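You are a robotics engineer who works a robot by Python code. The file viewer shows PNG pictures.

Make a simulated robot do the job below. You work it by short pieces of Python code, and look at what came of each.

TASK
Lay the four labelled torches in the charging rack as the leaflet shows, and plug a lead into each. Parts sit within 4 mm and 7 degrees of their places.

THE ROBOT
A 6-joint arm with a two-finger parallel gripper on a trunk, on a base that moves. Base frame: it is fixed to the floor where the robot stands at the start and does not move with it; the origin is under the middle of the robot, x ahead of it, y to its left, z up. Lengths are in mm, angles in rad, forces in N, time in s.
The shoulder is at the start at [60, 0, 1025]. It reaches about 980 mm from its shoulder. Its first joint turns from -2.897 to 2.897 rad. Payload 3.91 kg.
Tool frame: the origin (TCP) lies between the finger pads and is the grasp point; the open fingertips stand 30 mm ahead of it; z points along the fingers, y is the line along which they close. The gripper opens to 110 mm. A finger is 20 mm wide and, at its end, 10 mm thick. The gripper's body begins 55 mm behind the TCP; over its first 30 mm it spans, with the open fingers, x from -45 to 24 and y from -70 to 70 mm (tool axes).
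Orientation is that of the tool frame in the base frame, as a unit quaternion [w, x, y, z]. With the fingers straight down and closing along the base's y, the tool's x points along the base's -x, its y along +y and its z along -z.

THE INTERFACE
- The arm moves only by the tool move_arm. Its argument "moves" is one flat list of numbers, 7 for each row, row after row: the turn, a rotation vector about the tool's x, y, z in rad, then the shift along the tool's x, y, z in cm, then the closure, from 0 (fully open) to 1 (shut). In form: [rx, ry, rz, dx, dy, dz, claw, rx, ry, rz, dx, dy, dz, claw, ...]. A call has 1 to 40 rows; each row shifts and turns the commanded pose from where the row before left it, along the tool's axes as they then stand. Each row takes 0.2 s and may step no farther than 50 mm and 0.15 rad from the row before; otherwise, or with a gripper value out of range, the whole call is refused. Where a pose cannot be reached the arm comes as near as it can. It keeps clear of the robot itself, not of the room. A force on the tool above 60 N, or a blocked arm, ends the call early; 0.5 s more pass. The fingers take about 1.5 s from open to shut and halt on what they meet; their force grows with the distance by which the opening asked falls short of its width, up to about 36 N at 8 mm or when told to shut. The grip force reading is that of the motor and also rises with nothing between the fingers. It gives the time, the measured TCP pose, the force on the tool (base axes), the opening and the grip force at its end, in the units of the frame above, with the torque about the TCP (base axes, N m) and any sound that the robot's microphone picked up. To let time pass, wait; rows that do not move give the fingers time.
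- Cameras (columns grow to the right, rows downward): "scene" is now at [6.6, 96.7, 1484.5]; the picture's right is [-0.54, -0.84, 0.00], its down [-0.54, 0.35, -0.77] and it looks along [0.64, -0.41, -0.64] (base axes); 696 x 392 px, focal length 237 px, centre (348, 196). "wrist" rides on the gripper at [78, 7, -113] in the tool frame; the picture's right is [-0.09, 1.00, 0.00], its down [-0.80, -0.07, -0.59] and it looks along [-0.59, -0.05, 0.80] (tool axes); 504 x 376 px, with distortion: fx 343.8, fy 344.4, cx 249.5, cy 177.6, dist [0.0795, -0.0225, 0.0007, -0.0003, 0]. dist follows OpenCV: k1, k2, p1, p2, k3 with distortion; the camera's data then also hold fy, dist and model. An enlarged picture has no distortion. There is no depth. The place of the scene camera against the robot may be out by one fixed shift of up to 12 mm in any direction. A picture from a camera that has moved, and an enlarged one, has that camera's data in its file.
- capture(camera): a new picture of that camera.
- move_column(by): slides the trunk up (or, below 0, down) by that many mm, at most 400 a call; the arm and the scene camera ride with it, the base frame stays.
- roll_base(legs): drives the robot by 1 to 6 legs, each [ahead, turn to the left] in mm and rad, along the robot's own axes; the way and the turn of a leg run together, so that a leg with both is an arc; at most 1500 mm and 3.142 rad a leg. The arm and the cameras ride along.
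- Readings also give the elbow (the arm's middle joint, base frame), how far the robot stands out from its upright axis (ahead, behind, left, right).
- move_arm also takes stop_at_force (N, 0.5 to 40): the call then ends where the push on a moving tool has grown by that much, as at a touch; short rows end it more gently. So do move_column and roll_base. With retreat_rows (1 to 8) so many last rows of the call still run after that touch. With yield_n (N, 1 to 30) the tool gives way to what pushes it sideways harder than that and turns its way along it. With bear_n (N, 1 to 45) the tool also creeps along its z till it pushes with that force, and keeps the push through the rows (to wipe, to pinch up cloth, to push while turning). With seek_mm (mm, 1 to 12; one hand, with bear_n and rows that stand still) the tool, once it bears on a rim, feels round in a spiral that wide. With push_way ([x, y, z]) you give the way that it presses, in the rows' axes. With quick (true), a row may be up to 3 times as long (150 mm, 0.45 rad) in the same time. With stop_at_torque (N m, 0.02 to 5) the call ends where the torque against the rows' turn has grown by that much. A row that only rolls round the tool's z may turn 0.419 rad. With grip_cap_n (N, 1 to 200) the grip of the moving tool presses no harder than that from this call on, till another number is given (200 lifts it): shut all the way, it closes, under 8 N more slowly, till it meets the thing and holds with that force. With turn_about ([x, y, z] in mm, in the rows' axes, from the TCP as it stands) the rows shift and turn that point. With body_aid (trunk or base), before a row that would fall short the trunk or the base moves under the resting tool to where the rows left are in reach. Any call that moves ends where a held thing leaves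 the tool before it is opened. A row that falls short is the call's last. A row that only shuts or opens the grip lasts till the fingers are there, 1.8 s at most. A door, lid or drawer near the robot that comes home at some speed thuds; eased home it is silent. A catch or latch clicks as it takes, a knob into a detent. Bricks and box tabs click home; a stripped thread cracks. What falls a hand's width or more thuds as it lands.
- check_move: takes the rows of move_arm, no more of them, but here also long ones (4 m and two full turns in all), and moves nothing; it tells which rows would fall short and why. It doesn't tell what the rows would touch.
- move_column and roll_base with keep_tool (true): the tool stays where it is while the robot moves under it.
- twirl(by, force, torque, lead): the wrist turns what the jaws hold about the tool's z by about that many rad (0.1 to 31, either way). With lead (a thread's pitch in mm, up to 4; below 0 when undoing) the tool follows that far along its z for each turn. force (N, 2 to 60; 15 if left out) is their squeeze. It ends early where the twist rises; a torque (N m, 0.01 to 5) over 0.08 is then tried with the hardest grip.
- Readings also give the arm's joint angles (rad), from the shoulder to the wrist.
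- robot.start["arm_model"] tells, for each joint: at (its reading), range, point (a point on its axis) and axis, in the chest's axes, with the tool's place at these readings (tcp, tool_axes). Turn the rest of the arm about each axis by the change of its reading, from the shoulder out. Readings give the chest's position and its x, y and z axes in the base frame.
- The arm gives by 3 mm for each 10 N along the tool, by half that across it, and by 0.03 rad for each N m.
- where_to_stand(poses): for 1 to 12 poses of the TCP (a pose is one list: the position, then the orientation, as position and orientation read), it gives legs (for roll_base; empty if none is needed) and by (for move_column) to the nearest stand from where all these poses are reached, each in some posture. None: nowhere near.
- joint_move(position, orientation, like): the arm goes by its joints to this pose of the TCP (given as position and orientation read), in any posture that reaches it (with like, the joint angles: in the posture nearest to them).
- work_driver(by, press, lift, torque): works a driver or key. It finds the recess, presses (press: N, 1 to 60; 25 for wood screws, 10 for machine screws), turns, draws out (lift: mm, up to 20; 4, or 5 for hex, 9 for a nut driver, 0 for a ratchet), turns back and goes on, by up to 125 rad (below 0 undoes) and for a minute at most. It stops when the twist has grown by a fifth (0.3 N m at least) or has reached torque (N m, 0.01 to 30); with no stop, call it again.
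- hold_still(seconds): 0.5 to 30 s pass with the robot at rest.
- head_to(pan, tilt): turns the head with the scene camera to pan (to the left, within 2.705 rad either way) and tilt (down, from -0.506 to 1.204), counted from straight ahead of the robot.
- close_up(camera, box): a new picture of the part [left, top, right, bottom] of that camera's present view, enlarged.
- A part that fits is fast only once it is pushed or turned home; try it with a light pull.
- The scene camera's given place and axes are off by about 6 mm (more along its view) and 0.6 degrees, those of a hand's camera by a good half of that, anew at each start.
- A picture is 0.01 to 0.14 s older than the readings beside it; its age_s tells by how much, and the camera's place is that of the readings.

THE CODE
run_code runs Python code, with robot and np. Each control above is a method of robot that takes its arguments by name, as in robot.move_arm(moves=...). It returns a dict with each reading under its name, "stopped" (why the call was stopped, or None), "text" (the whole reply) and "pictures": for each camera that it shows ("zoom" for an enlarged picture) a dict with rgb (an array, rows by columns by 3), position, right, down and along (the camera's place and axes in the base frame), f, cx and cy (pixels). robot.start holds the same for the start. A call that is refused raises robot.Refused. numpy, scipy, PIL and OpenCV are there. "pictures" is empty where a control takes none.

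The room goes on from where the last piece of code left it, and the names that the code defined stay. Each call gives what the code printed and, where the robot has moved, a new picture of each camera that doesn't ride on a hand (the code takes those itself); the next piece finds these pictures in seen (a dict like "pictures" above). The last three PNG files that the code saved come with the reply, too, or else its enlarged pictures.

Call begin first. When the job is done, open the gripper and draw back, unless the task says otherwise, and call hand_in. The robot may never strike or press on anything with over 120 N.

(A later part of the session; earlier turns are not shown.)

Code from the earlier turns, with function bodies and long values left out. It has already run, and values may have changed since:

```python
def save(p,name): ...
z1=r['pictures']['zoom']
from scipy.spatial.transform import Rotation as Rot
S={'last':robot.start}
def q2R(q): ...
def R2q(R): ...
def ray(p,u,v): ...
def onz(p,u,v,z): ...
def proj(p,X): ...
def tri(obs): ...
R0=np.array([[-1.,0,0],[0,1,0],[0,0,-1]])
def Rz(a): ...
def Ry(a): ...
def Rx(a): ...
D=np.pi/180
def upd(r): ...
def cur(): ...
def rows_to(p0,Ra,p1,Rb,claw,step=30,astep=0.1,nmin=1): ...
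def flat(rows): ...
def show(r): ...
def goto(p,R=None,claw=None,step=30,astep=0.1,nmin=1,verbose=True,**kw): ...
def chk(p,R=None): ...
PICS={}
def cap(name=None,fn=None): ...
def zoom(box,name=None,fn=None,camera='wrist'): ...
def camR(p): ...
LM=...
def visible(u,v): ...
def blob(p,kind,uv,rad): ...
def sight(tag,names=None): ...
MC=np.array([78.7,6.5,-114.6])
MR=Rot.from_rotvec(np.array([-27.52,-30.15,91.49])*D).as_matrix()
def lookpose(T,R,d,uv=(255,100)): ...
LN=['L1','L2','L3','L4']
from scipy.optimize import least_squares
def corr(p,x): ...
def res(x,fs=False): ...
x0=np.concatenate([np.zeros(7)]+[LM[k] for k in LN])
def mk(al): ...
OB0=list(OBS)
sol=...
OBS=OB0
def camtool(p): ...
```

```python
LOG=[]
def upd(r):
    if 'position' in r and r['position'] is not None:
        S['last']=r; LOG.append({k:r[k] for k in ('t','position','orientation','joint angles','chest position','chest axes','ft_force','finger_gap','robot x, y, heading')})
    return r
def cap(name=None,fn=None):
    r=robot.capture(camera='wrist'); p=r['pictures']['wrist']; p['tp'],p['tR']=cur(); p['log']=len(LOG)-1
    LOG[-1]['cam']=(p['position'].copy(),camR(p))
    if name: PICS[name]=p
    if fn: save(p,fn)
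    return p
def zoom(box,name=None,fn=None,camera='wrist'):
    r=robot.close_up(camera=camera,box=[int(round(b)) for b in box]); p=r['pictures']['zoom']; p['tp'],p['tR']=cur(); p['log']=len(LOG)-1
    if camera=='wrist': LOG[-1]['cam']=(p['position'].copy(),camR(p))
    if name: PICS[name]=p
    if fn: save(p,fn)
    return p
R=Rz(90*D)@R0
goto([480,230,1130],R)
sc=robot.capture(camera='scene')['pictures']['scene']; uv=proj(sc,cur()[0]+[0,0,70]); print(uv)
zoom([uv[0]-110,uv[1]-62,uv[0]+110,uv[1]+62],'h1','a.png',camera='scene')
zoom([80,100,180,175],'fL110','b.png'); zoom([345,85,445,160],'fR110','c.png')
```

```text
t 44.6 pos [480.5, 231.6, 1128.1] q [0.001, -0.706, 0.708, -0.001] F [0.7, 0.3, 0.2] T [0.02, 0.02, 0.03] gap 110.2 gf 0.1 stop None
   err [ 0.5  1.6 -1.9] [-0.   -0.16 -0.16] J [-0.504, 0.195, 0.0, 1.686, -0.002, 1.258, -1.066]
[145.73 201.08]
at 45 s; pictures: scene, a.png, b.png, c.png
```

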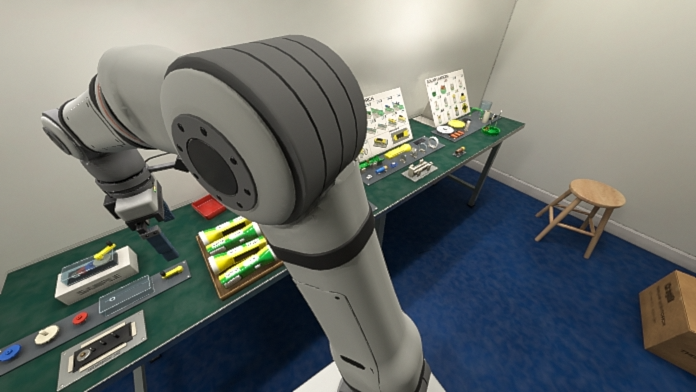

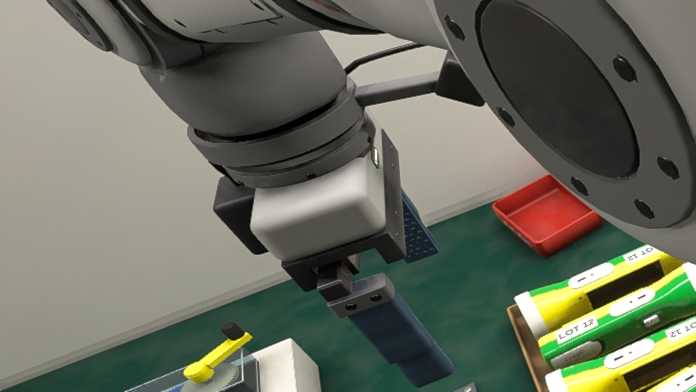

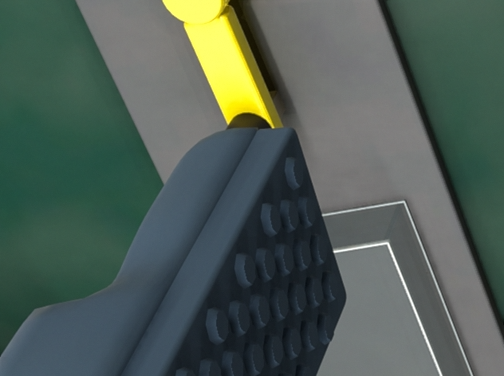

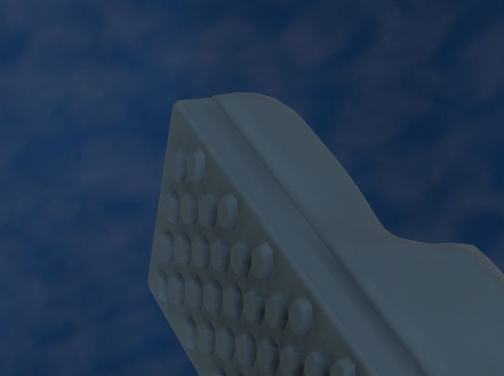

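```python
def grip(c,**kw):
    S['claw']=c
    r=upd(robot.move_arm(moves=[0,0,0,0,0,0,c],**kw)); 
    r=upd(robot.move_arm(moves=[0,0,0,0,0,0,c]*2,**kw)); show(r); return r
goto([600,330,1100],Rz(20*D)@R0@Ry(10*D))
grip(0.6); zoom([175,85,335,205],'f44','a.png')
grip(0.85); zoom([215,100,315,175],'f16','b.png')
grip(1.0); cap('f0','c.png')
```

```text
t 47.9 pos [598.4, 329.1, 1100.4] q [-0.086, -0.175, 0.981, -0.015] F [-0.2, 0.4, 0.0] T [0.01, 0.04, 0.01] gap 110.2 gf 0.0 stop None
   err [-1.6 -0.9  0.4] [0.03 0.03 0.23] J [-0.539, 0.728, 0.0, 0.934, 0.033, 1.653, 0.183]
t 49.7 pos [597.6, 329.5, 1101.5] q [-0.086, -0.175, 0.981, -0.015] F [-0.5, 0.1, -0.5] T [0.03, 0.0, -0.01] gap 44.2 gf 0.1 stop None
t 51.2 pos [597.8, 329.6, 1101.2] q [-0.087, -0.175, 0.981, -0.016] F [0.6, 0.0, 0.1] T [-0.02, 0.0, 0.0] gap 16.2 gf 0.0 stop None
t 52.5 pos [598.7, 329.1, 1100.0] q [-0.087, -0.175, 0.981, -0.016] F [-0.1, -0.2, 1.3] T [0.01, 0.05, 0.02] gap 0.0 gf 26.5 stop None
at 53 s; pictures: scene, a.png, b.png, c.png
```

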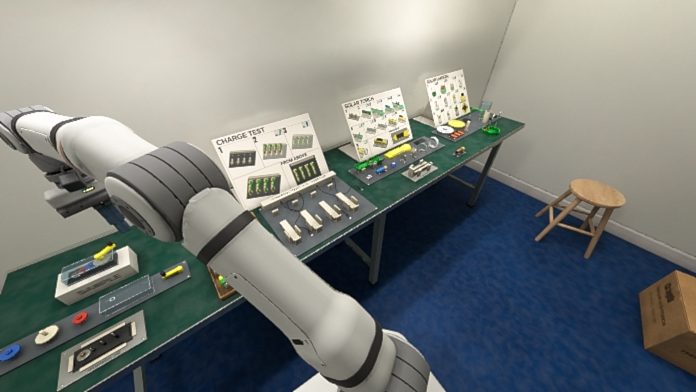

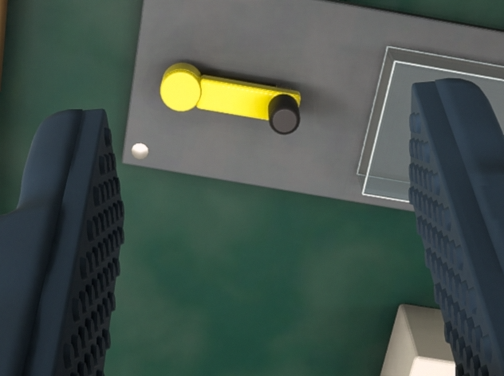

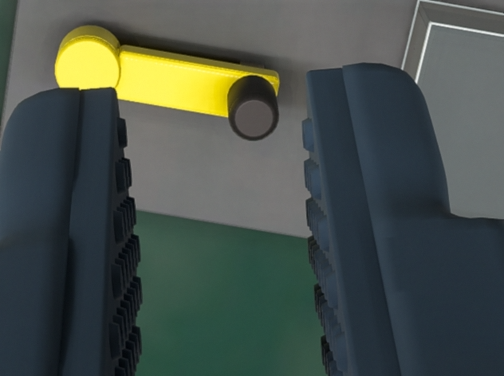

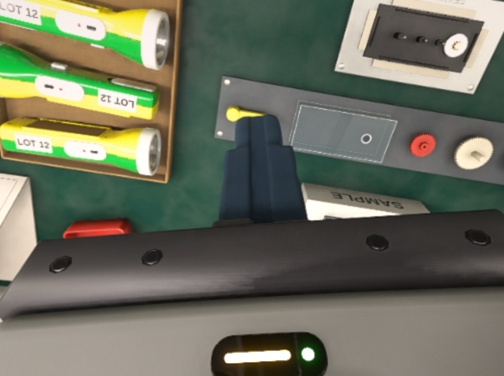

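```python
grip(0.0)
fo=[('fL110',293,129,-1,110.2,1),('f44',104,110,-1,44.2,1),('f16',116,88,-1,16.2,1),('fR110',175,102,1,110.2,1),('f44',412,83,1,44.2,1),('f16',307,70,1,16.2,1),('fL110',346,295,-1,110.2,-1),('fR110',149,283,1,110.2,-1)]
def fres(x,e,hw=10,zt=30):
    Cp=MC+MR@x[:3]; CR=MR@Rot.from_rotvec(x[3:6]).as_matrix(); out=[]
    for k,u,v,s,g,sx in fo:
        p=PICS[k]; c=CR.T@(np.array([hw*sx,s*(g/2+e),zt])-Cp)
        out+=[(u-p['cx'])/p['f']*c[2]-c[0],(v-p['cy'])/p['f']*c[2]-c[1]]
    return np.array(out)
sol=least_squares(lambda y: fres(np.r_[y[:3],np.array([0.1,0.39,0.21])*D],y[3],y[4]),[0,0,0,0,10]); print(sol.x,sol.fun)
sol=least_squares(lambda y: fres(np.r_[y[:3],y[5]*D,0.39*D,y[6]*D][[0,1,2,3,4,5]]*np.r_[1,1,1,0,1,1],y[3],y[4]),[0,0,0,0,10,0,0]); print(sol.x,sol.fun)
```

```text
t 54.8 pos [598.7, 329.1, 1099.9] q [-0.087, -0.175, 0.981, -0.016] F [0.1, 0.1, -1.0] T [-0.01, -0.02, -0.01] gap 109.7 gf 0.1 stop None
[-4.84 -0.82 -4.04  0.87  9.52] [-0.05  0.14 -0.12  0.14  0.13  0.03 -0.01 -0.02 -0.01 -0.11  0.03 -0.17  0.05 -0.08 -0.03  0.06]
[-4.86 -1.11 -4.07  0.87  9.53  0.    0.25] [-0.04  0.1  -0.11  0.12  0.14  0.03 -0.01  0.02 -0.01 -0.09  0.04 -0.16  0.03 -0.11 -0.03  0.1 ]
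at 55 s; pictures: scene
```

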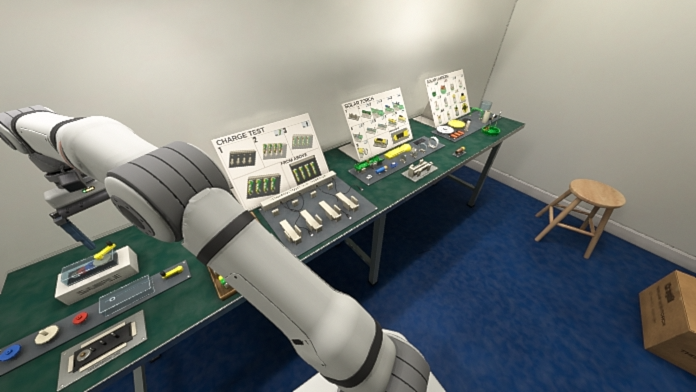

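```python
OBS=mk(0.55)
sol=least_squares(lambda y: np.r_[res(y[:19])/0.5/1.5,fres(y[:6],y[19],y[20])/0.12],np.r_[x0,0.8,9.5],x_scale=np.r_[1,1,1,.003,.003,.003,.003,np.ones(14)])
OBS=OB0
XC=sol.x[:6].copy(); print(XC[:3],XC[3:]/D,sol.x[7:19].reshape(4,3),sol.x[19:])
for i,k in enumerate(LN): LM[k]=sol.x[7+3*i:10+3*i].copy()
CP=MC+MR@XC[:3]; CR=MR@Rot.from_rotvec(XC[3:6]).as_matrix()
print(CP,CR)
def toolpose(p):
    Rt=camR(p)@MR.T
    return 0.5*(p['position']-Rt@MC)+0.5*p['tp'],Rt
def fix(p):
    if isinstance(p,str): p=PICS[p]
    tp,Rt=toolpose(p); q=dict(p); q['position']=tp+Rt@CP; q['right'],q['down'],q['along']=(Rt@CR).T; q['fp']=tp; q['fR']=Rt
    return q
def intool(p):
    if isinstance(p,str): p=PICS[p]
    q=dict(p); q['position']=CP.copy(); q['right'],q['down'],q['along']=CR.T
    return q
def lookpose(T,R,d,uv=(255,100)):
    c=np.array([(uv[0]-249.5)/343.8,(uv[1]-177.6)/344.4,1]);c/=np.linalg.norm(c)
    return np.array(T,float)-d*(R@CR@c)-R@CP
def zat(X,wmm,name=None,fn=None,p=None):
    if p is None: p=cap()
    q=fix(p); u,v=proj(q,X); dist=(np.array(X)-q['position'])@q['along']
    wd=min(max(wmm*343.8/dist,84),500); h=wd*376/504
    l=min(max(u-wd/2,0),504-wd);t=min(max(v-h/2,0),376-h)
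    return zoom([l,t,l+wd,t+h],name,fn)
def T3(*obs): 
    X,e=tri([(fix(k),u,v) for k,u,v in obs]); return X,np.round(e,2)
def Z(k,u,v,z): return onz(fix(k),u,v,z)
print(T3(('r1b',365,1),('w0',433,76)))
R=R0@Ry(22*D); T=[590,-100,815]
goto(lookpose(T,R,250),R); p=cap('k1','a.png'); zat([590,-65,815],130,'k1a','b.png',p); zat([590,-140,815],130,'k1b','c.png',p)
```

```text
[-4.69 -1.4  -4.16] [-0.1   0.34  0.24] [[540.08 119.41 850.52]
 [605.57 149.38 851.95]
 [674.62 133.08 852.02]
 [740.23 160.24 852.27]] [0.88 9.54]
[  82.69    2.15 -117.12] [[-0.09 -0.8  -0.59]
 [ 1.   -0.07 -0.05]
 [-0.01 -0.6   0.8 ]]
(array([515.2 ,  -8.25, 801.35]), array([0.39, 0.39]))
t 58.5 pos [615.4, -99.4, 925.9] q [-0.19, -0.002, 0.982, 0.003] F [-0.7, 0.4, 0.2] T [-0.01, -0.01, 0.02] gap 109.7 gf 0.0 stop None
   err [ 0.67 -0.82  0.62] [ 0.38 -0.1   0.16] J [0.157, 0.775, 0.0, 1.367, -0.056, 1.377, -0.14]
at 58 s; pictures: scene, a.png, b.png, c.png
```

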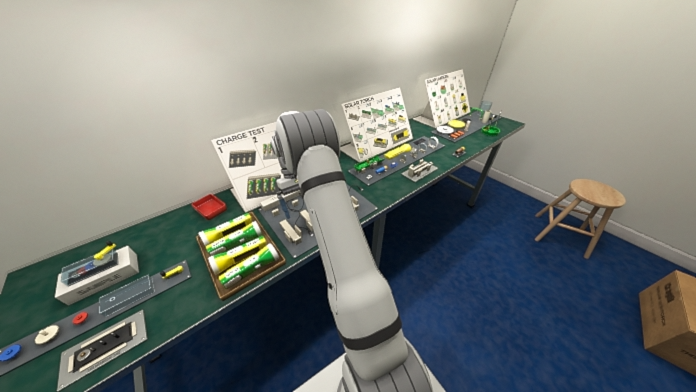

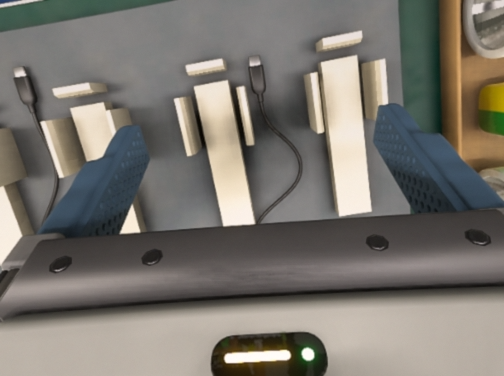

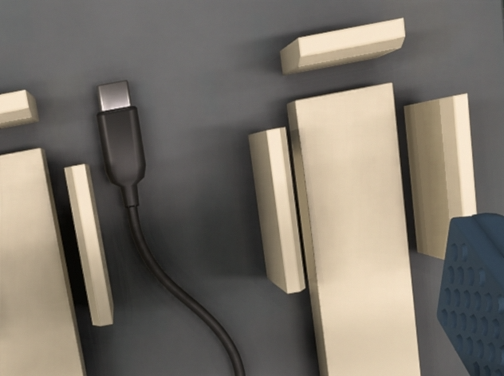

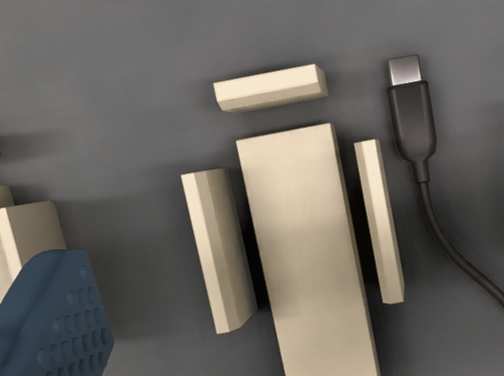

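```python
R=R0@Ry(-15*D); T=[610,-100,815]
pp=lookpose(T,R,270); print(pp)
goto(pp,R); p=cap('k2'); zat([590,-65,815],130,'k2a','a.png',p); zat([590,-140,815],130,'k2b','b.png',p); zat([700,-100,815],170,'k2c','c.png',p)
```

```text
[550.84 -98.29 933.53]
t 60.3 pos [550.1, -97.6, 933.5] q [0.129, 0.002, 0.992, -0.003] F [1.2, -0.6, 0.0] T [0.03, -0.02, -0.03] gap 109.7 gf 0.0 stop None
   err [-0.74  0.69 -0.03] [-0.31  0.18 -0.27] J [0.216, 0.36, 0.0, 2.066, 0.11, 0.461, -0.304]
at 60 s; pictures: scene, a.png, b.png, c.png
```

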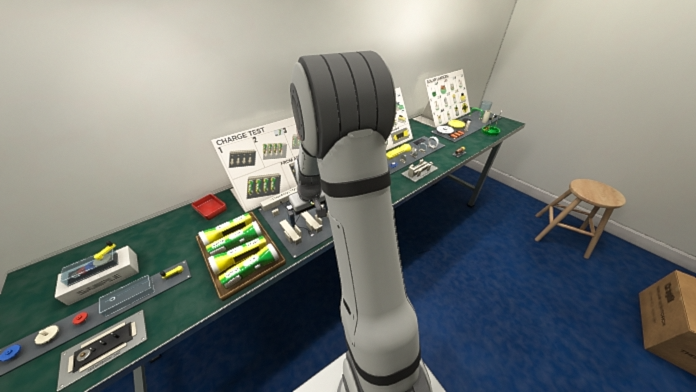

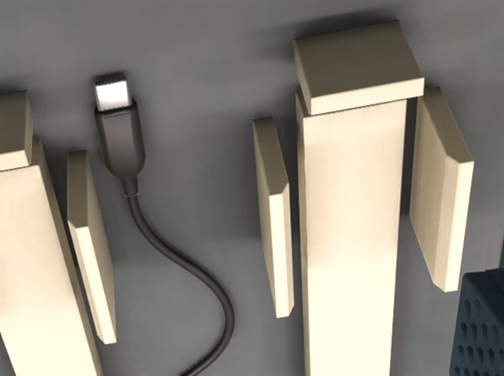

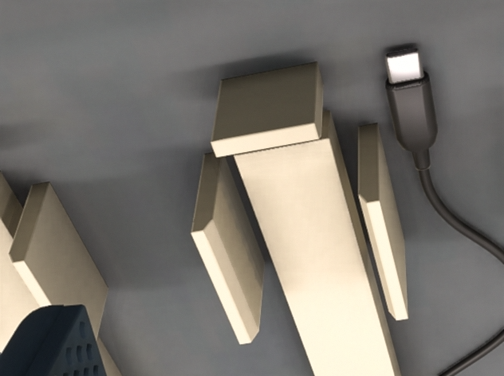

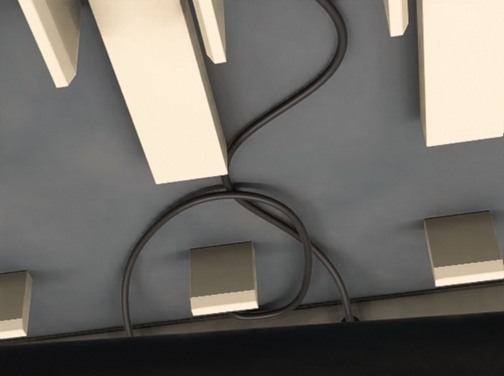

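```python
print('slot1 tail top outer L',T3(('k1a',297,37),('k2a',309,98)))
print('slot1 tail top outer R',T3(('k1a',403,18),('k2a',424,79)))
print('slot1 wall L outer top near',T3(('k1a',249,133),('k2a',269,196)))
print('slot1 wall L outer top far',T3(('k1a',286,293),('k2a',277,317)))
print('slot1 wall R outer top near',T3(('k1a',467,94),('k2a',473,161)))
print('slot2 tail top outer L',T3(('k1b',214,83),('k2b',211,141)))
print('slot2 tail top outer R',T3(('k1b',315,64),('k2b',318,123)))
print('slot2 wall L outer top near',T3(('k1b',181,175),('k2b',191,233)))
print('slot2 wall L outer top far',T3(('k1b',219,333),('k2b',240,343)))
print('slot2 wall R outer top near',T3(('k1b',379,139),('k2b',380,200)))
print('slot2 wall R outer top far',T3(('k1b',403,301),('k2b',408,318)))
print('bed2 far L',T3(('r2b',162,148),('k2c',157,183)),T3(('r1b',165,311),('k2c',157,183)))
print('bed2 far R',T3(('r2b',204,141),('k2c',227,174)),T3(('r1b',203,305),('k2c',227,174)))
print('bed1 far L',T3(('r2b',313,121),('k2c',427,146)))
print('plug tip L',T3(('k1b',387,59),('k2b',386,57)),'R',T3(('k1b',418,55),('k2b',418,53)))
print('plug rear',T3(('k1b',423,181),('k2b',423,168)))
print('headstop2 top outer',T3(('r2b',176,250),('k2c',192,315)),T3(('r2b',214,243),('k2c',259,309)))
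```

```text
slot1 tail top outer L (array([556.85, -55.95, 831.72]), array([0.02, 0.02]))
slot1 tail top outer R (array([554.82, -31.84, 831.91]), array([0.05, 0.05]))
slot1 wall L outer top near (array([577.09, -66.42, 837.2 ]), array([1.99, 1.99]))
slot1 wall L outer top far (array([614.59, -60.96, 837.51]), array([0.21, 0.21]))
slot1 wall R outer top near (array([572.72, -19.11, 837.19]), array([0.07, 0.07]))
slot2 tail top outer L (array([ 565.39, -142.99,  831.41]), array([0.07, 0.07]))
slot2 tail top outer R (array([ 563.2 , -118.77,  831.67]), array([0.44, 0.44]))
slot2 wall L outer top near (array([ 585.35, -151.99,  837.75]), array([0.09, 0.09]))
slot2 wall L outer top far (array([ 623.04, -148.17,  837.38]), array([0.1, 0.1]))
slot2 wall R outer top near (array([ 581.  , -106.07,  837.3 ]), array([0.35, 0.35]))
slot2 wall R outer top far (array([ 618.66, -103.03,  837.65]), array([0.1, 0.1]))
bed2 far L (array([ 690.07, -131.9 ,  817.08]), array([1.11, 1.11])) (array([ 689.71, -131.61,  817.48]), array([0.87, 0.87]))
bed2 far R (array([ 687.43, -107.85,  818.05]), array([0.34, 0.34])) (array([ 687.17, -107.83,  818.27]), array([0.33, 0.33]))
bed1 far L (array([681.12, -44.08, 817.79]), array([0.73, 0.73]))
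plug tip L (array([ 561.74, -102.84,  809.53]), array([0.17, 0.17])) R (array([561.44, -95.17, 809.66]), array([0., 0.]))
plug rear (array([592.31, -96.14, 810.64]), array([0.02, 0.02]))
headstop2 top outer (array([ 750.66, -126.1 ,  831.38]), array([0.27, 0.27])) (array([ 747.74, -102.03,  832.23]), array([1.02, 1.02]))
at 60 s; pictures: none, as the robot has not moved
```

```python
AR=5.58*D; O=np.array([555.84,-43.9,0]); RR=Rz(AR)
def W(u,v,z): return O+RR@np.array([u,v,z],float)
def UV(X): return RR.T@(np.array(X)-O)
R=R0@Ry(15*D); T=W(170,-85,810)
pp=lookpose(T,R,260); print(pp)
goto(pp,R); p=cap('k3','a.png'); zat(W(180,-75,810),150,'k3a','b.png',p); zat(W(195,-85,810),70,'k3b','c.png',p)
```

```text
[ 742.87 -110.4   932.35]
t 62.2 pos [740.5, -110.8, 933.4] q [-0.13, 0.002, 0.991, 0.002] F [-0.3, 0.5, 0.5] T [0.06, -0.02, -0.01] gap 109.7 gf 0.1 stop None
   err [-2.37 -0.4   1.05] [ 0.2  -0.05 -0.26] J [0.15, 1.089, 0.0, 0.705, -0.035, 1.606, -0.143]
at 62 s; pictures: scene, a.png, b.png, c.png
```

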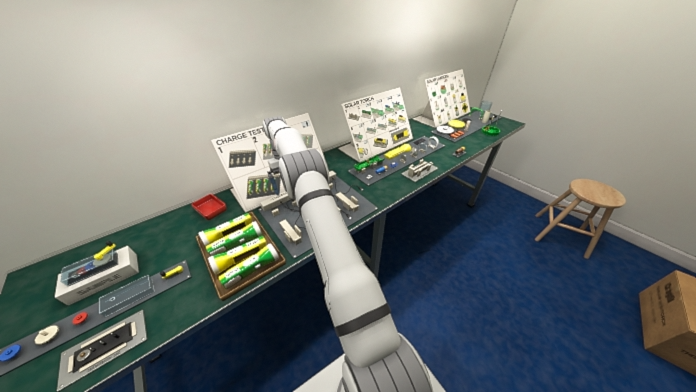

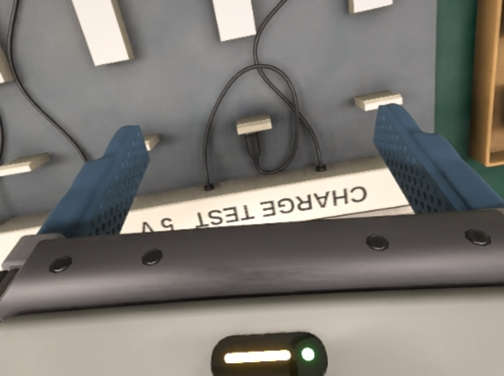

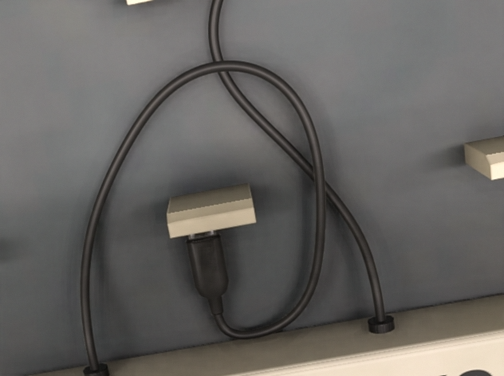

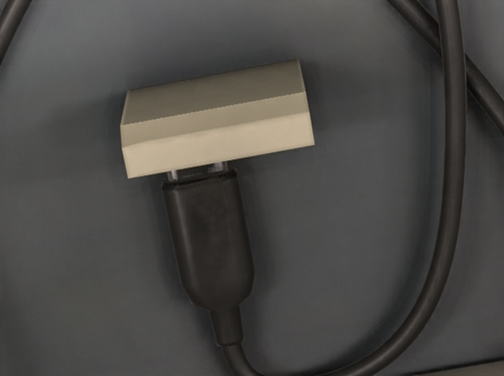

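```python
R=R0@Ry(8*D); T=W(150,-275,810)
pp=lookpose(T,R,290); print(pp)
goto(pp+[-20,0,20],R); p=cap('k4','a.png'); zat(W(165,-275,810),190,'k4a','b.png',p)
R=R0@Ry(18*D); T=W(40,-275,810)
goto(lookpose(T,R,280),R); p=cap('k5');  zat(W(50,-270,810),190,'k5a','c.png',p)
print('sock1',UV(T3(('k3a',381,324),('r2b',262,285))[0]),'sock2',UV(T3(('k3a',96,372),('r2b',131,305))[0]))
print('headstop2',UV(T3(('k3b',128,178),('k2c',192,315))[0]),UV(T3(('k3b',314,144),('k2c',259,309))[0]))
print('plug2 front',UV(Z('k3b',163,185,811)),UV(Z('k3b',236,170,811)),'body rear',UV(Z('k3b',222,308,808.3)),'relief end',UV(Z('k3b',230,344,808.3)))
for nm,u,v in [('LL',262,381),('UL',138,124),('UR',486,29)]: print(nm,UV(onz(z1,u,v,800)),UV(onz(z1,u,v,1000)))
```

```text
[ 718.26 -301.02  961.46]
t 64.0 pos [701.4, -301.8, 980.8] q [-0.069, 0.0, 0.998, -0.002] F [0.5, 1.2, -0.4] T [0.0, 0.02, 0.01] gap 109.7 gf 0.0 stop None
   err [ 3.14 -0.78 -0.66] [-0.23 -0.09  0.02] J [0.422, 1.026, 0.0, 0.688, -0.063, 1.552, -0.419]
t 65.0 pos [635.8, -311.5, 952.4] q [-0.156, -0.001, 0.988, 0.002] F [0.1, -0.3, 0.8] T [-0.03, 0.03, -0.01] gap 109.7 gf 0.1 stop None
   err [-0.51  0.35  0.82] [ 0.24 -0.05  0.08] J [0.454, 0.951, 0.0, 0.935, -0.133, 1.538, -0.435]
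sock1 [228.1  -43.81 815.61] sock2 [ 227.09 -132.77  816.92]
headstop2 [ 185.33 -100.11  831.89] [185.19 -75.73 832.81]
plug2 front [192.35 -97.24 811.  ] [192.13 -86.93 811.  ] body rear [212.34 -92.62 808.3 ] relief end [217.93 -92.48 808.3 ]
LL [287.42  85.75 800.  ] [  47.72  117.19 1000.  ]
UL [1060.82   22.72  800.  ] [ 595.14   72.57 1000.  ]
UR [1064.48 -684.03  800.  ] [ 597.74 -427.68 1000.  ]
at 65 s; pictures: scene, a.png, b.png, c.png
```

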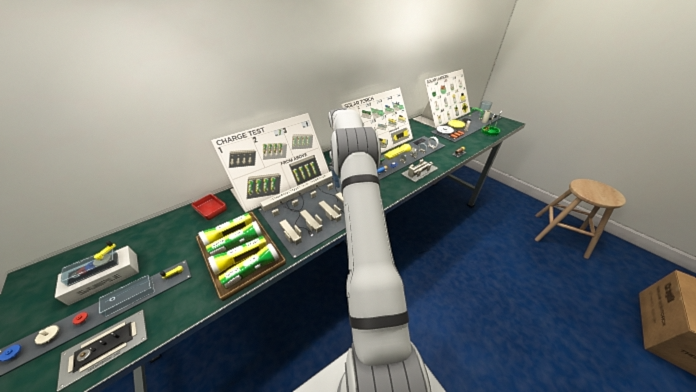

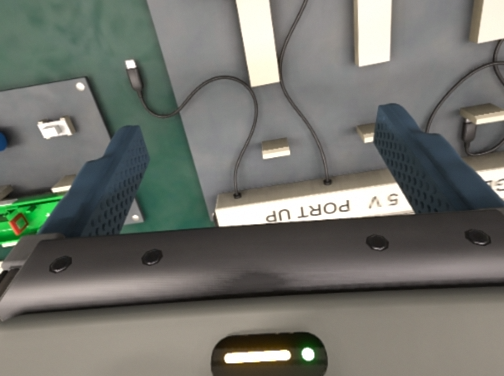

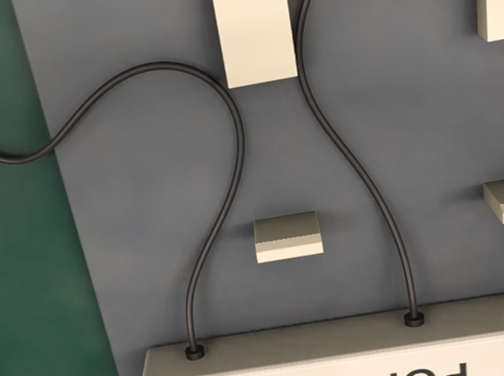

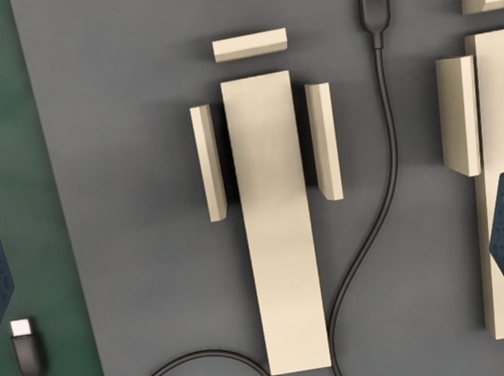

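```python
def plen(pts): 
    pts=np.array(pts); return np.linalg.norm(np.diff(pts,axis=0),axis=1).sum()
l3=[UV(Z('k4a',414,318,816))]+[UV(Z('k4a',u,v,z)) for u,v,z in [(405,270,812),(380,200,807),(345,150,807),(312,105,807),(300,60,807)]]+[UV(Z('k5a',u,v,807)) for u,v in [(336,310),(352,265),(383,215),(394,165),(385,100),(378,47)]]
print(np.array(l3),plen(l3))
print('sock4',UV(Z('k4a',195,352,816)),'plug4',UV(Z('k4',130,60,804)),UV(Z('k4',139,95,804)))
print('plug3 tip',UV(Z('r1a',334,117,809.5)),'rear',UV(Z('r1a',342,168,808.3)))
print('tail4',UV(Z('k5a',213,41,831.7)),UV(Z('k5a',286,28,831.7)))
print('walls4',[UV(Z('k5a',u,v,837.5)) for u,v in [(190,107),(210,222),(328,82),(343,199)]])
print('bed4',[UV(Z('k5a',u,v,817.7)) for u,v in [(221,83),(289,71),(330,368)]])
print('bed2',[UV(Z('k1b',u,v,817.7)) for u,v in [(236,141),(331,124)]])
print('bed1',[UV(Z('k1a',u,v,817.7)) for u,v in [(294,101),(392,83)]])
print('plate corners',UV(Z('r1a',128,115,805)),UV(Z('r1b',378,0,805)),'table edge',UV(Z('r1a',0,113,800)),UV(Z('r1a',503,13,800)))
print('plug1 geom',[UV(Z('k1b',u,v,z)) for u,v,z in [(387,59,809.5),(418,55,809.5),(391,85,809.5),(387,89,808.3),(428,83,808.3),(398,140,808.3),(437,137,808.3),(420,162,808.3),(423,181,808.3)]])
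R=Rz(90*D)@R0@Ry(0*D)
Rh=Rz(180*D)@R0@Ry(75*D)
for pp in ([520,330,1200],):
    for R in (Rz(-90*D)@R0@Ry(70*D),Rz(-135*D)@R0@Ry(70*D)): print(chk(pp,R))
```

```text
[[ 228.61 -220.75  816.  ]
 [ 208.81 -222.02  812.  ]
 [ 180.06 -228.31  807.  ]
 [ 158.11 -239.16  807.  ]
 [ 139.32 -248.93  807.  ]
 [ 122.79 -250.97  807.  ]
 [ 104.83 -245.65  807.  ]
 [  87.63 -237.05  807.  ]
 [  70.21 -222.94  807.  ]
 [  52.23 -216.78  807.  ]
 [  28.47 -217.48  807.  ]
 [  10.05 -217.9   807.  ]] 233.99629329969824
sock4 [ 228.83 -309.64  816.  ] plug4 [  89.43 -373.78  804.  ] [ 118.67 -376.5   804.  ]
plug3 tip [ -19.64 -218.48  809.5 ] rear [  10.79 -220.96  808.3 ]
tail4 [  -1.37 -274.75  831.7 ] [  -0.97 -250.82  831.7 ]
walls4 [array([  17.31, -285.74,  837.5 ]), array([  55.67, -286.38,  837.5 ]), array([  17.72, -240.41,  837.5 ]), array([  55.94, -240.56,  837.5 ])]
bed4 [array([  11.91, -274.88,  817.7 ]), array([  12.27, -250.97,  817.7 ]), array([ 124.63, -252.03,  817.7 ])]
bed2 [array([ 13.08, -99.82, 817.7 ]), array([ 13.29, -75.68, 817.7 ])]
bed1 [array([ 13.17, -11.97, 817.7 ]), array([ 13.28,  12.14, 817.7 ])]
plate corners [ -44.61 -345.09  805.  ] [-35.79  45.5  805.  ] table edge [ -61.35 -427.44  800.  ] [ -58.85 -107.6   800.  ]
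plug1 geom [array([  0.11, -59.4 , 809.5 ]), array([  0.57, -51.57, 809.5 ]), array([  6.43, -59.51, 809.5 ]), array([  7.14, -60.7 , 808.3 ]), array([  7.56, -50.19, 808.3 ]), array([ 19.99, -60.15, 808.3 ]), array([ 21.04, -50.13, 808.3 ]), array([ 26.43, -55.5 , 808.3 ]), array([ 31.31, -55.55, 808.3 ])]
every row is in reach
every row is in reach
at 65 s; pictures: scene
```

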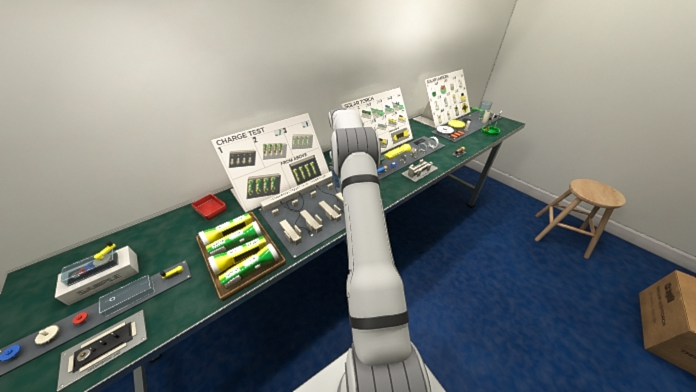

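```python
AR=5.35*D; RR=Rz(AR); PITCH=87.67
goto([560,-200,1100],Rz(-30*D)@R0@Ry(20*D),claw=0.85)
R=Rz(-100*D)@R0@Ry(90*D)
print(chk([430,250,1350],R))
goto([480,150,1250],Rz(-100*D)@R0@Ry(70*D))
goto([430,300,1400],R)
r=upd(robot.head_to(pan=0.25,tilt=0.2))
sc=robot.capture(camera='scene')['pictures']['scene']; tp,tR=cur(); uv=proj(sc,tp+tR@[15,0,-80]); print(uv)
zoom([uv[0]-100,uv[1]-56,uv[0]+100,uv[1]+56],'h2','a.png',camera='scene')
```

```text
t 66.8 pos [561.4, -198.4, 1097.6] q [-0.166, 0.255, 0.952, 0.044] F [0.1, -0.3, -0.4] T [0.01, -0.02, 0.02] gap 16.4 gf 0.0 stop None
   err [ 1.4  1.6 -2.4] [-0.16 -0.17  0.02] J [0.393, 0.545, 0.0, 1.279, 0.044, 1.662, 0.124]
every row is in reach
t 70.3 pos [478.4, 148.5, 1252.1] q [-0.371, 0.627, 0.527, 0.436] F [0.7, -0.4, 0.0] T [0.0, 0.01, 0.0] gap 16.4 gf 0.1 stop None
   err [-1.6 -1.5  2.1] [-0.04  0.34  0.32] J [0.106, -0.017, 0.0, 1.972, 1.264, 1.389, 1.232]
t 72.4 pos [431.4, 301.9, 1398.6] q [-0.453, 0.543, 0.456, 0.541] F [0.4, 0.4, 0.0] T [0.0, 0.04, 0.01] gap 16.4 gf 0.1 stop None
   err [ 1.4  1.9 -1.4] [-0.29 -0.03 -0.04] J [-0.288, -0.148, 0.0, 1.89, 1.649, 1.115, 1.381]
[378.81 222.48]
at 74 s; pictures: scene, a.png
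```

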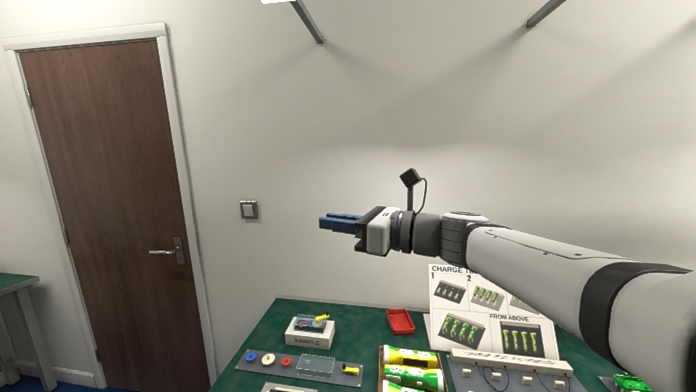

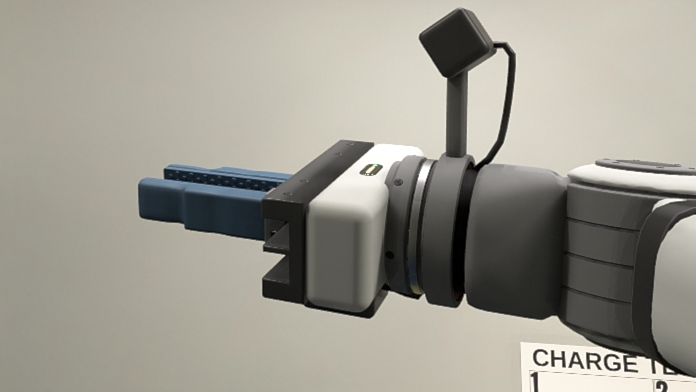

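```python
def onplane_tool(k,u,v,ax,val):
    p=PICS[k]; o,d=ray(p,u,v); o=p['tR'].T@(o-p['tp']); d=p['tR'].T@d
    return o+d*(val-o[ax])/d[ax]
p=PICS['h2']; print('cam in tool',p['tR'].T@(p['position']-p['tp']))
sg=np.sign((p['tR'].T@(p['position']-p['tp']))[1])
for nm,u,v,y in [('tip top',139,181,18),('tip bot',139,217,18),('step top',184,190,24),('step bot',185,229,24),('rail top',263,200,55),('rail bot',263,297,55),('body back top',387,205,55),('body back bot',380,312,55),('cam front',419,35,18),('cam top',462,9,18),('cam back',497,50,18),('cam bot',452,79,18),('ring bot',440,306,0),('link bot',520,317,0)]:
    print(nm,onplane_tool('h2',u,v,1,sg*y))
tp,tR=cur()
goto(tp,tR@Rz(-100*D*sg*-1) if False else tR@Rz(90*D*sg))
sc=robot.capture(camera='scene')['pictures']['scene']; tp,tR=cur(); uv=proj(sc,tp+tR@[0,0,-60]); print(uv,tR.T@(sc['position']-tp))
zoom([uv[0]-90,uv[1]-50,uv[0]+90,uv[1]+50],'h3','a.png',camera='scene')
zoom([425,262,560,356],'leaf','b.png',camera='scene')
```

```text
cam in tool [ 139.34 -371.91 -191.46]
tip top [ 15.61 -18.    26.7 ]
tip bot [ -4.09 -18.    27.36]
step top [ 16.15 -24.    -2.95]
step bot [ -4.27 -24.    -3.1 ]
rail top [ 27.44 -55.   -58.6 ]
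rail bot [-17.69 -55.   -58.65]
body back top [  32.43  -55.   -113.24]
body back bot [ -14.64  -55.   -111.75]
cam front [  97.87  -18.   -115.63]
cam top [ 109.55  -18.   -133.18]
cam back [  93.06  -18.   -148.21]
cam bot [  79.69  -18.   -130.44]
ring bot [ -32.74    0.   -126.76]
link bot [ -31.28    0.   -162.93]
t 77.5 pos [429.2, 301.1, 1398.4] q [0.065, 0.062, 0.705, 0.703] F [0.5, 0.1, 0.3] T [-0.01, 0.01, -0.03] gap 16.4 gf 0.1 stop None
   err [-1.3  0.1 -0.3] [ 0.06 -0.13 -0.32] J [-0.29, -0.152, 0.0, 1.897, 1.656, 1.108, -0.197]
[367.24 229.87] [ 369.11  140.68 -193.32]
at 77 s; pictures: scene, a.png, b.png
```

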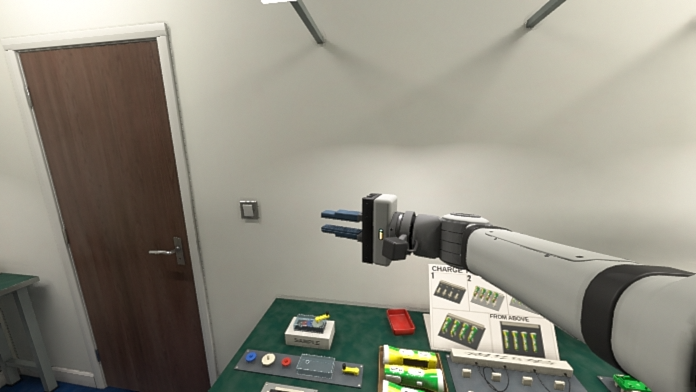

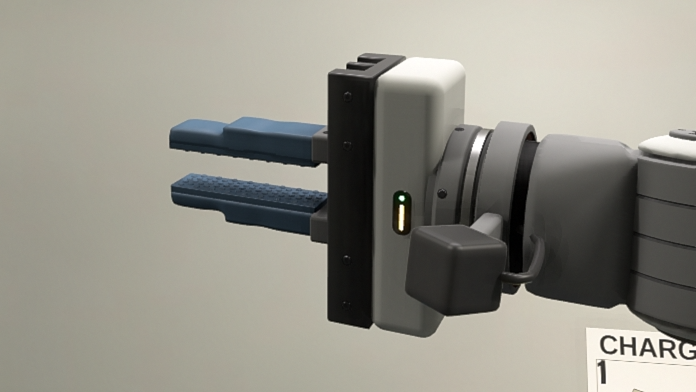

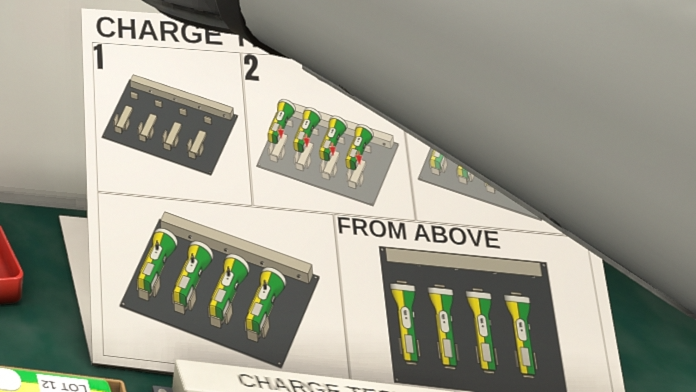

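```python
for nm,a,b in [('LL',(262,381),(92,364)),('UL',(138,124),(82,8))]:
    X,e=tri([(z1,*a),(PICS['leaf'],*b)]); print(nm,X,UV(X),e)
for nm,u,v,x in [('tip outer',170,130,10),('tip inner',170,148,10),('step',236,125,10),('step in',236,158,10),('carrier',313,139,12),('carrier in',313,166,12),('rail',329,73,23),('rail',329,322,23),('cam',413,228,100),('cam',415,300,100)]:
    print(nm,onplane_tool('h3',u,v,0,x))
tp,tR=cur()
goto(tp,tR@Rz(-200*D*sg*0.5)); 
sc=robot.capture(camera='scene')['pictures']['scene']; tp,tR=cur(); uv=proj(sc,tp+tR@[0,0,-60]); print(uv,tR.T@(sc['position']-tp))
zoom([uv[0]-90,uv[1]-50,uv[0]+90,uv[1]+50],'h4','a.png',camera='scene')
goto(tp,tR@Rz(-70*D*sg)); 
sc=robot.capture(camera='scene')['pictures']['scene']; tp,tR=cur(); uv=proj(sc,tp+tR@[0,0,-60]); print(uv,tR.T@(sc['position']-tp))
zoom([uv[0]-90,uv[1]-50,uv[0]+90,uv[1]+50],'h5','b.png',camera='scene')
```

```text
LL [816.31  68.35 817.8 ] [269.81  87.48 817.8 ] [3.1868707563701615, 3.1868707563704093]
UL [ 935.61   86.13 1091.25] [ 390.24   94.05 1091.25] [3.772414797839462, 3.77241479783938]
tip outer [10.   23.17 26.27]
tip inner [10.   14.3  26.55]
step [10.   29.51 -8.74]
step in [10.   13.83 -8.52]
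carrier [ 12.   28.  -47.4]
carrier in [ 12.    15.71 -47.45]
rail [ 23.    60.61 -58.89]
rail [ 23.   -50.66 -59.83]
cam [ 100.     30.39 -117.9 ]
cam [ 100.      5.91 -119.23]
t 81.4 pos [431.2, 300.6, 1399.3] q [-0.498, 0.58, 0.407, 0.5] F [0.4, -0.8, 0.5] T [0.03, -0.04, -0.01] gap 16.4 gf 0.0 stop None
   err [ 2.  -0.5  0.9] [-0.08  0.1   0.25] J [-0.288, -0.148, 0.0, 1.892, 1.651, 1.115, 1.553]
[367.87 228.91] [  72.19 -390.81 -191.69]
t 84.4 pos [430.8, 300.9, 1399.1] q [-0.695, 0.708, -0.002, 0.125] F [-0.3, 0.8, 0.2] T [-0.03, 0.03, 0.0] gap 16.4 gf 0.0 stop None
   err [-0.4  0.3 -0.2] [ 0.11  0.12 -0.3 ] J [-0.29, -0.152, 0.0, 1.894, 1.655, 1.108, 2.775]
[367.58 229.18] [-341.52 -200.87 -193.67]
at 84 s; pictures: scene, a.png, b.png
```

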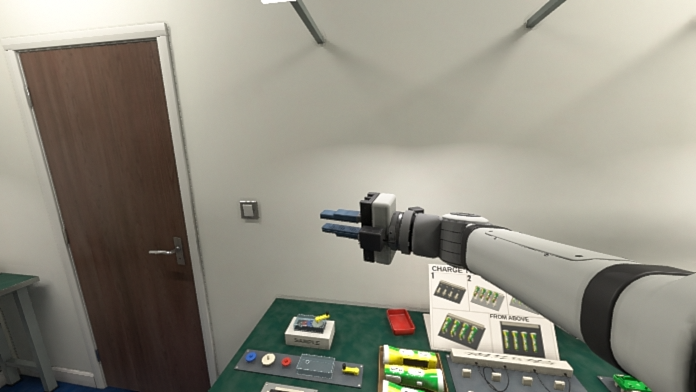

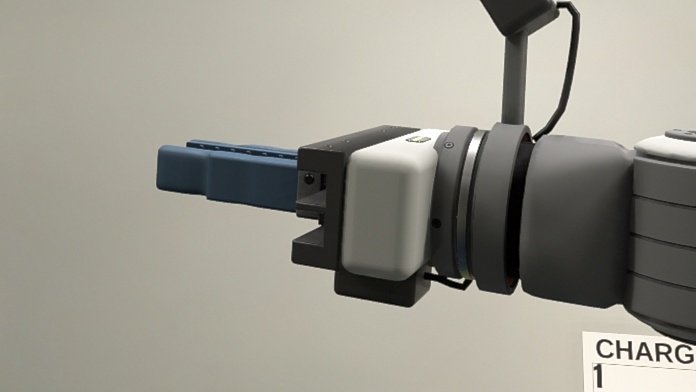

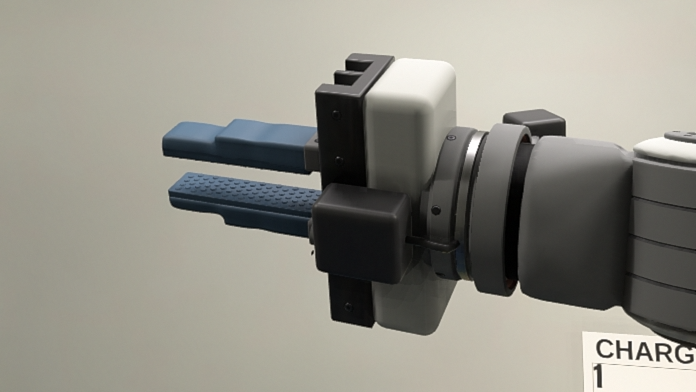

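```python
tp,tR=cur()
goto([470,150,1250],Rz(-100*D)@R0@Ry(60*D))
goto([560,-100,1080],Rz(-100*D)@R0@Ry(0*D))
r=upd(robot.head_to(pan=-0.1,tilt=0.75))
AM=robot.start['arm_model']
JI=[0,1,3,4,5,6]
def fk(J,chp,cha,prm=None):
    if prm is None: prm=np.zeros(42)
    R=np.eye(3);t=np.zeros(3)
    for n,j in enumerate(JI):
        ax=np.array(AM['axis'][j])+prm[6*n:6*n+3]/1000; ax/=np.linalg.norm(ax); pt=np.array(AM['point'][j])+prm[6*n+3:6*n+6]
        Rj=Rot.from_rotvec(ax*(J[j]-AM['at'][j])).as_matrix()
        t=t+R@(pt-Rj@pt); R=R@Rj
    p=R@(np.array(AM['tcp'])+prm[36:39])+t; Rt=R@Rot.from_rotvec(prm[39:42]/1000).as_matrix()@np.array(AM['tool_axes']).T
    C=np.array(cha).T
    return np.array(chp)+C@p, C@Rt
for L in LOG:
    p,Rt=fk(L['joint angles'],L['chest position'],L['chest axes'])
    s=''
    if 'cam' in L:
        Rc=L['cam'][1]@MR.T; s=str(L['cam'][0]-Rc@MC-p)+str(Rot.from_matrix(Rc@Rt.T).as_rotvec()/D)
    print(L['t'],np.array(L['position'])-p,Rot.from_matrix(q2R(L['orientation'])@Rt.T).as_rotvec()/D,s)
```

```text
t 87.9 pos [469.7, 149.8, 1248.4] q [-0.32, 0.662, 0.559, 0.384] F [-0.3, -0.7, 0.5] T [-0.01, 0.0, 0.02] gap 16.4 gf 0.0 stop None
   err [-0.3 -0.2 -1.6] [-0.09 -0.31  0.17] J [0.066, -0.056, 0.0, 1.932, 1.093, 1.332, 1.347]
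t 90.5 pos [558.6, -98.5, 1079.9] q [-0.001, 0.765, 0.644, 0.0] F [0.6, 0.1, -0.4] T [0.02, 0.0, 0.02] gap 16.4 gf 0.1 stop None
   err [-1.4  1.5 -0.1] [0.09 0.07 0.18] J [0.195, 0.3, 0.0, 1.674, 0.003, 1.171, 1.546]
44.6 [ 1.03  0.8  -0.64] [ 0.02  0.02 -0.15] [-0.06 -0.45 -1.38][ 0.06  0.08 -0.13]
47.9 [ 0.59 -0.57 -0.79] [ 0.03 -0.1  -0.16] 
49.2 [-0.79  0.27 -1.04] [ 0.   -0.05 -0.11] 
49.7 [-0.69  0.27 -1.04] [ 0.   -0.05 -0.11] [ 0.02  0.21 -2.18][-0.02  0.04 -0.  ]
50.7 [-0.63  0.29 -0.08] [-0.07 -0.06 -0.1 ] 
51.2 [-0.63  0.29 -0.08] [-0.07 -0.06 -0.1 ] [ 0.07  0.23 -1.23][ 0.03 -0.05  0.  ]
52.0 [ 1.08  0.28 -0.86] [-0.02 -0.15 -0.1 ] 
52.5 [ 1.08  0.27 -0.82] [-0.01 -0.15 -0.1 ] [ 0.46 -0.61 -0.58][ 0.12 -0.13 -0.08]
54.3 [ 1.08  0.17 -0.92] [-0.01 -0.15 -0.1 ] 
54.8 [ 1.08  0.27 -0.92] [-0.01 -0.15 -0.1 ] 
58.5 [ 1.26 -0.31 -0.66] [ 0.12  0.09 -0.03] [ 0.55 -0.42 -1.79][ 0.03 -0.08 -0.  ]
60.3 [-0.11 -0.21 -0.46] [0.02 0.14 0.01] [-0.32 -0.37 -1.2 ][ 0.05 -0.01  0.01]
62.2 [ 0.9  -0.61 -1.11] [ 0.05  0.02 -0.03] [-0.11 -0.1  -0.43][ 0.08 -0.   -0.03]
64.0 [ 0.9  -0.28 -1.25] [ 0.16 -0.08 -0.13] [ 1.21 -1.3  -2.12][ 0.2  -0.13  0.02]
65.0 [-0.16  0.04 -0.86] [ 0.07  0.12 -0.14] [-0.91  0.35 -1.86][ 0.17 -0.04 -0.09]
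66.8 [ 0.74 -0.18 -1.37] [-0.14 -0.08 -0.15] 
70.3 [ 0.59 -0.08 -0.03] [-0.04 -0.04 -0.04] 
72.4 [ 1.13  0.71 -1.17] [ 0.06  0.01 -0.07] 
73.9 [ 0.35 -0.21 -2.09] [ 0.07  0.01 -0.02] 
77.5 [-0.42 -0.07 -0.93] [-0.01 -0.07  0.  ] 
81.4 [ 1.08 -0.7   0.03] [ 0.05 -0.08 -0.08] 
84.4 [ 1.25 -0.29 -1.56] [-0.03  0.06 -0.06] 
87.9 [ 0.69 -0.52 -1.57] [-0.22 -0.04 -0.15] 
90.5 [-0.2  -0.28 -1.49] [-0.1  -0.07  0.  ] 
91.8 [ 0.52 -0.05  0.32] [-0.17 -0.05  0.12]
at 92 s; pictures: scene
```

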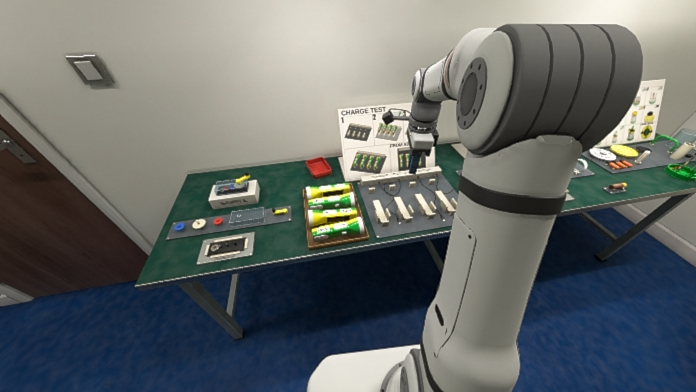

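```python
FKO=np.array([0.45,-0.05,-0.85]); FKR=Rot.from_rotvec(np.array([0.02,-0.03,-0.06])*D).as_matrix(); CO=np.array([0.35,0.2,0.5])
def fuse(L):
    p1,R1=fk(L['joint angles'],L['chest position'],L['chest axes'])
    ps=[np.array(L['position'],float),p1+FKO]; Rs=[q2R(L['orientation']),FKR@R1]
    if 'cam' in L:
        Rc=L['cam'][1]@MR.T; ps.append(L['cam'][0]-Rc@MC+0.5*CO); Rs.append(Rc)
    return np.mean(ps,0),Rot.from_matrix(np.array(Rs)).mean().as_matrix()
def est(): return fuse(LOG[-1])
def toolpose(p):
    if 'log' in p: return fuse(LOG[p['log']])
    Rt=camR(p)@MR.T
    return 0.5*(p['position']-Rt@MC)+0.5*p['tp'],Rt
S['cmd']=est()
def goto(p,R=None,claw=None,step=30,astep=0.1,nmin=1,verbose=True,tail=0,**kw):
    p0,Ra=S['cmd']; p=np.array(p,float)
    if R is None: R=Ra
    if claw is None: claw=S['claw']
    S['claw']=claw
    rows=rows_to(p0,Ra,p,R,claw,step,astep,nmin)+[[0,0,0,0,0,0,claw]]*tail
    for i in range(0,len(rows),40):
        r=upd(robot.move_arm(moves=flat(rows[i:i+40]),**kw))
        if r['stopped']: break
    pe,Re=est()
    S['cmd']=(pe,Re) if (r['stopped'] or np.linalg.norm(pe-p)>6) else (p,R)
    if verbose:
        print('t',r['t'],'uv',UV(pe),'err',pe-p,Rot.from_matrix(Re@R.T).as_rotvec()/D,'F',r['ft_force'],'gap',r['finger_gap'],'gf',r['grip_force'],'J',r['joint angles'],'STOP '+r['text'] if r['stopped'] else '')
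    return r
def chk(p,R=None):
    p0,Ra=S['cmd']
    if R is None: R=Ra
    rows=rows_to(p0,Ra,np.array(p,float),R,S['claw'],100,0.3)
    return robot.check_move(moves=flat(rows))['text']
def ori(yaw,tilt=0): return RR@Rz(yaw*D)@R0@Ry(tilt*D)
goto([600,-100,1060],ori(0,-25),claw=0); cap('lf1','a.png')
goto([660,-160,1000],ori(20,-35)); cap('lf2','b.png')
```

```text
t 96.1 uv [  38.91  -60.23 1059.61] err [ 0.19 -0.24 -0.39] [-0.05  0.25  0.  ] F [0.7, -0.2, -1.2] gap 110.3 gf 0.0 J [0.234, 0.237, 0.0, 1.878, 0.23, 0.628, -0.487] 
t 97.5 uv [  92.   -128.78  999.3 ] err [-0.55 -3.54 -0.7 ] [-0.13  0.11 -0.06] F [0.2, 0.7, 0.2] gap 110.3 gf 0.0 J [0.407, 0.487, 0.0, 1.733, 0.789, 0.648, -1.428]
at 97 s; pictures: scene, a.png, b.png
```

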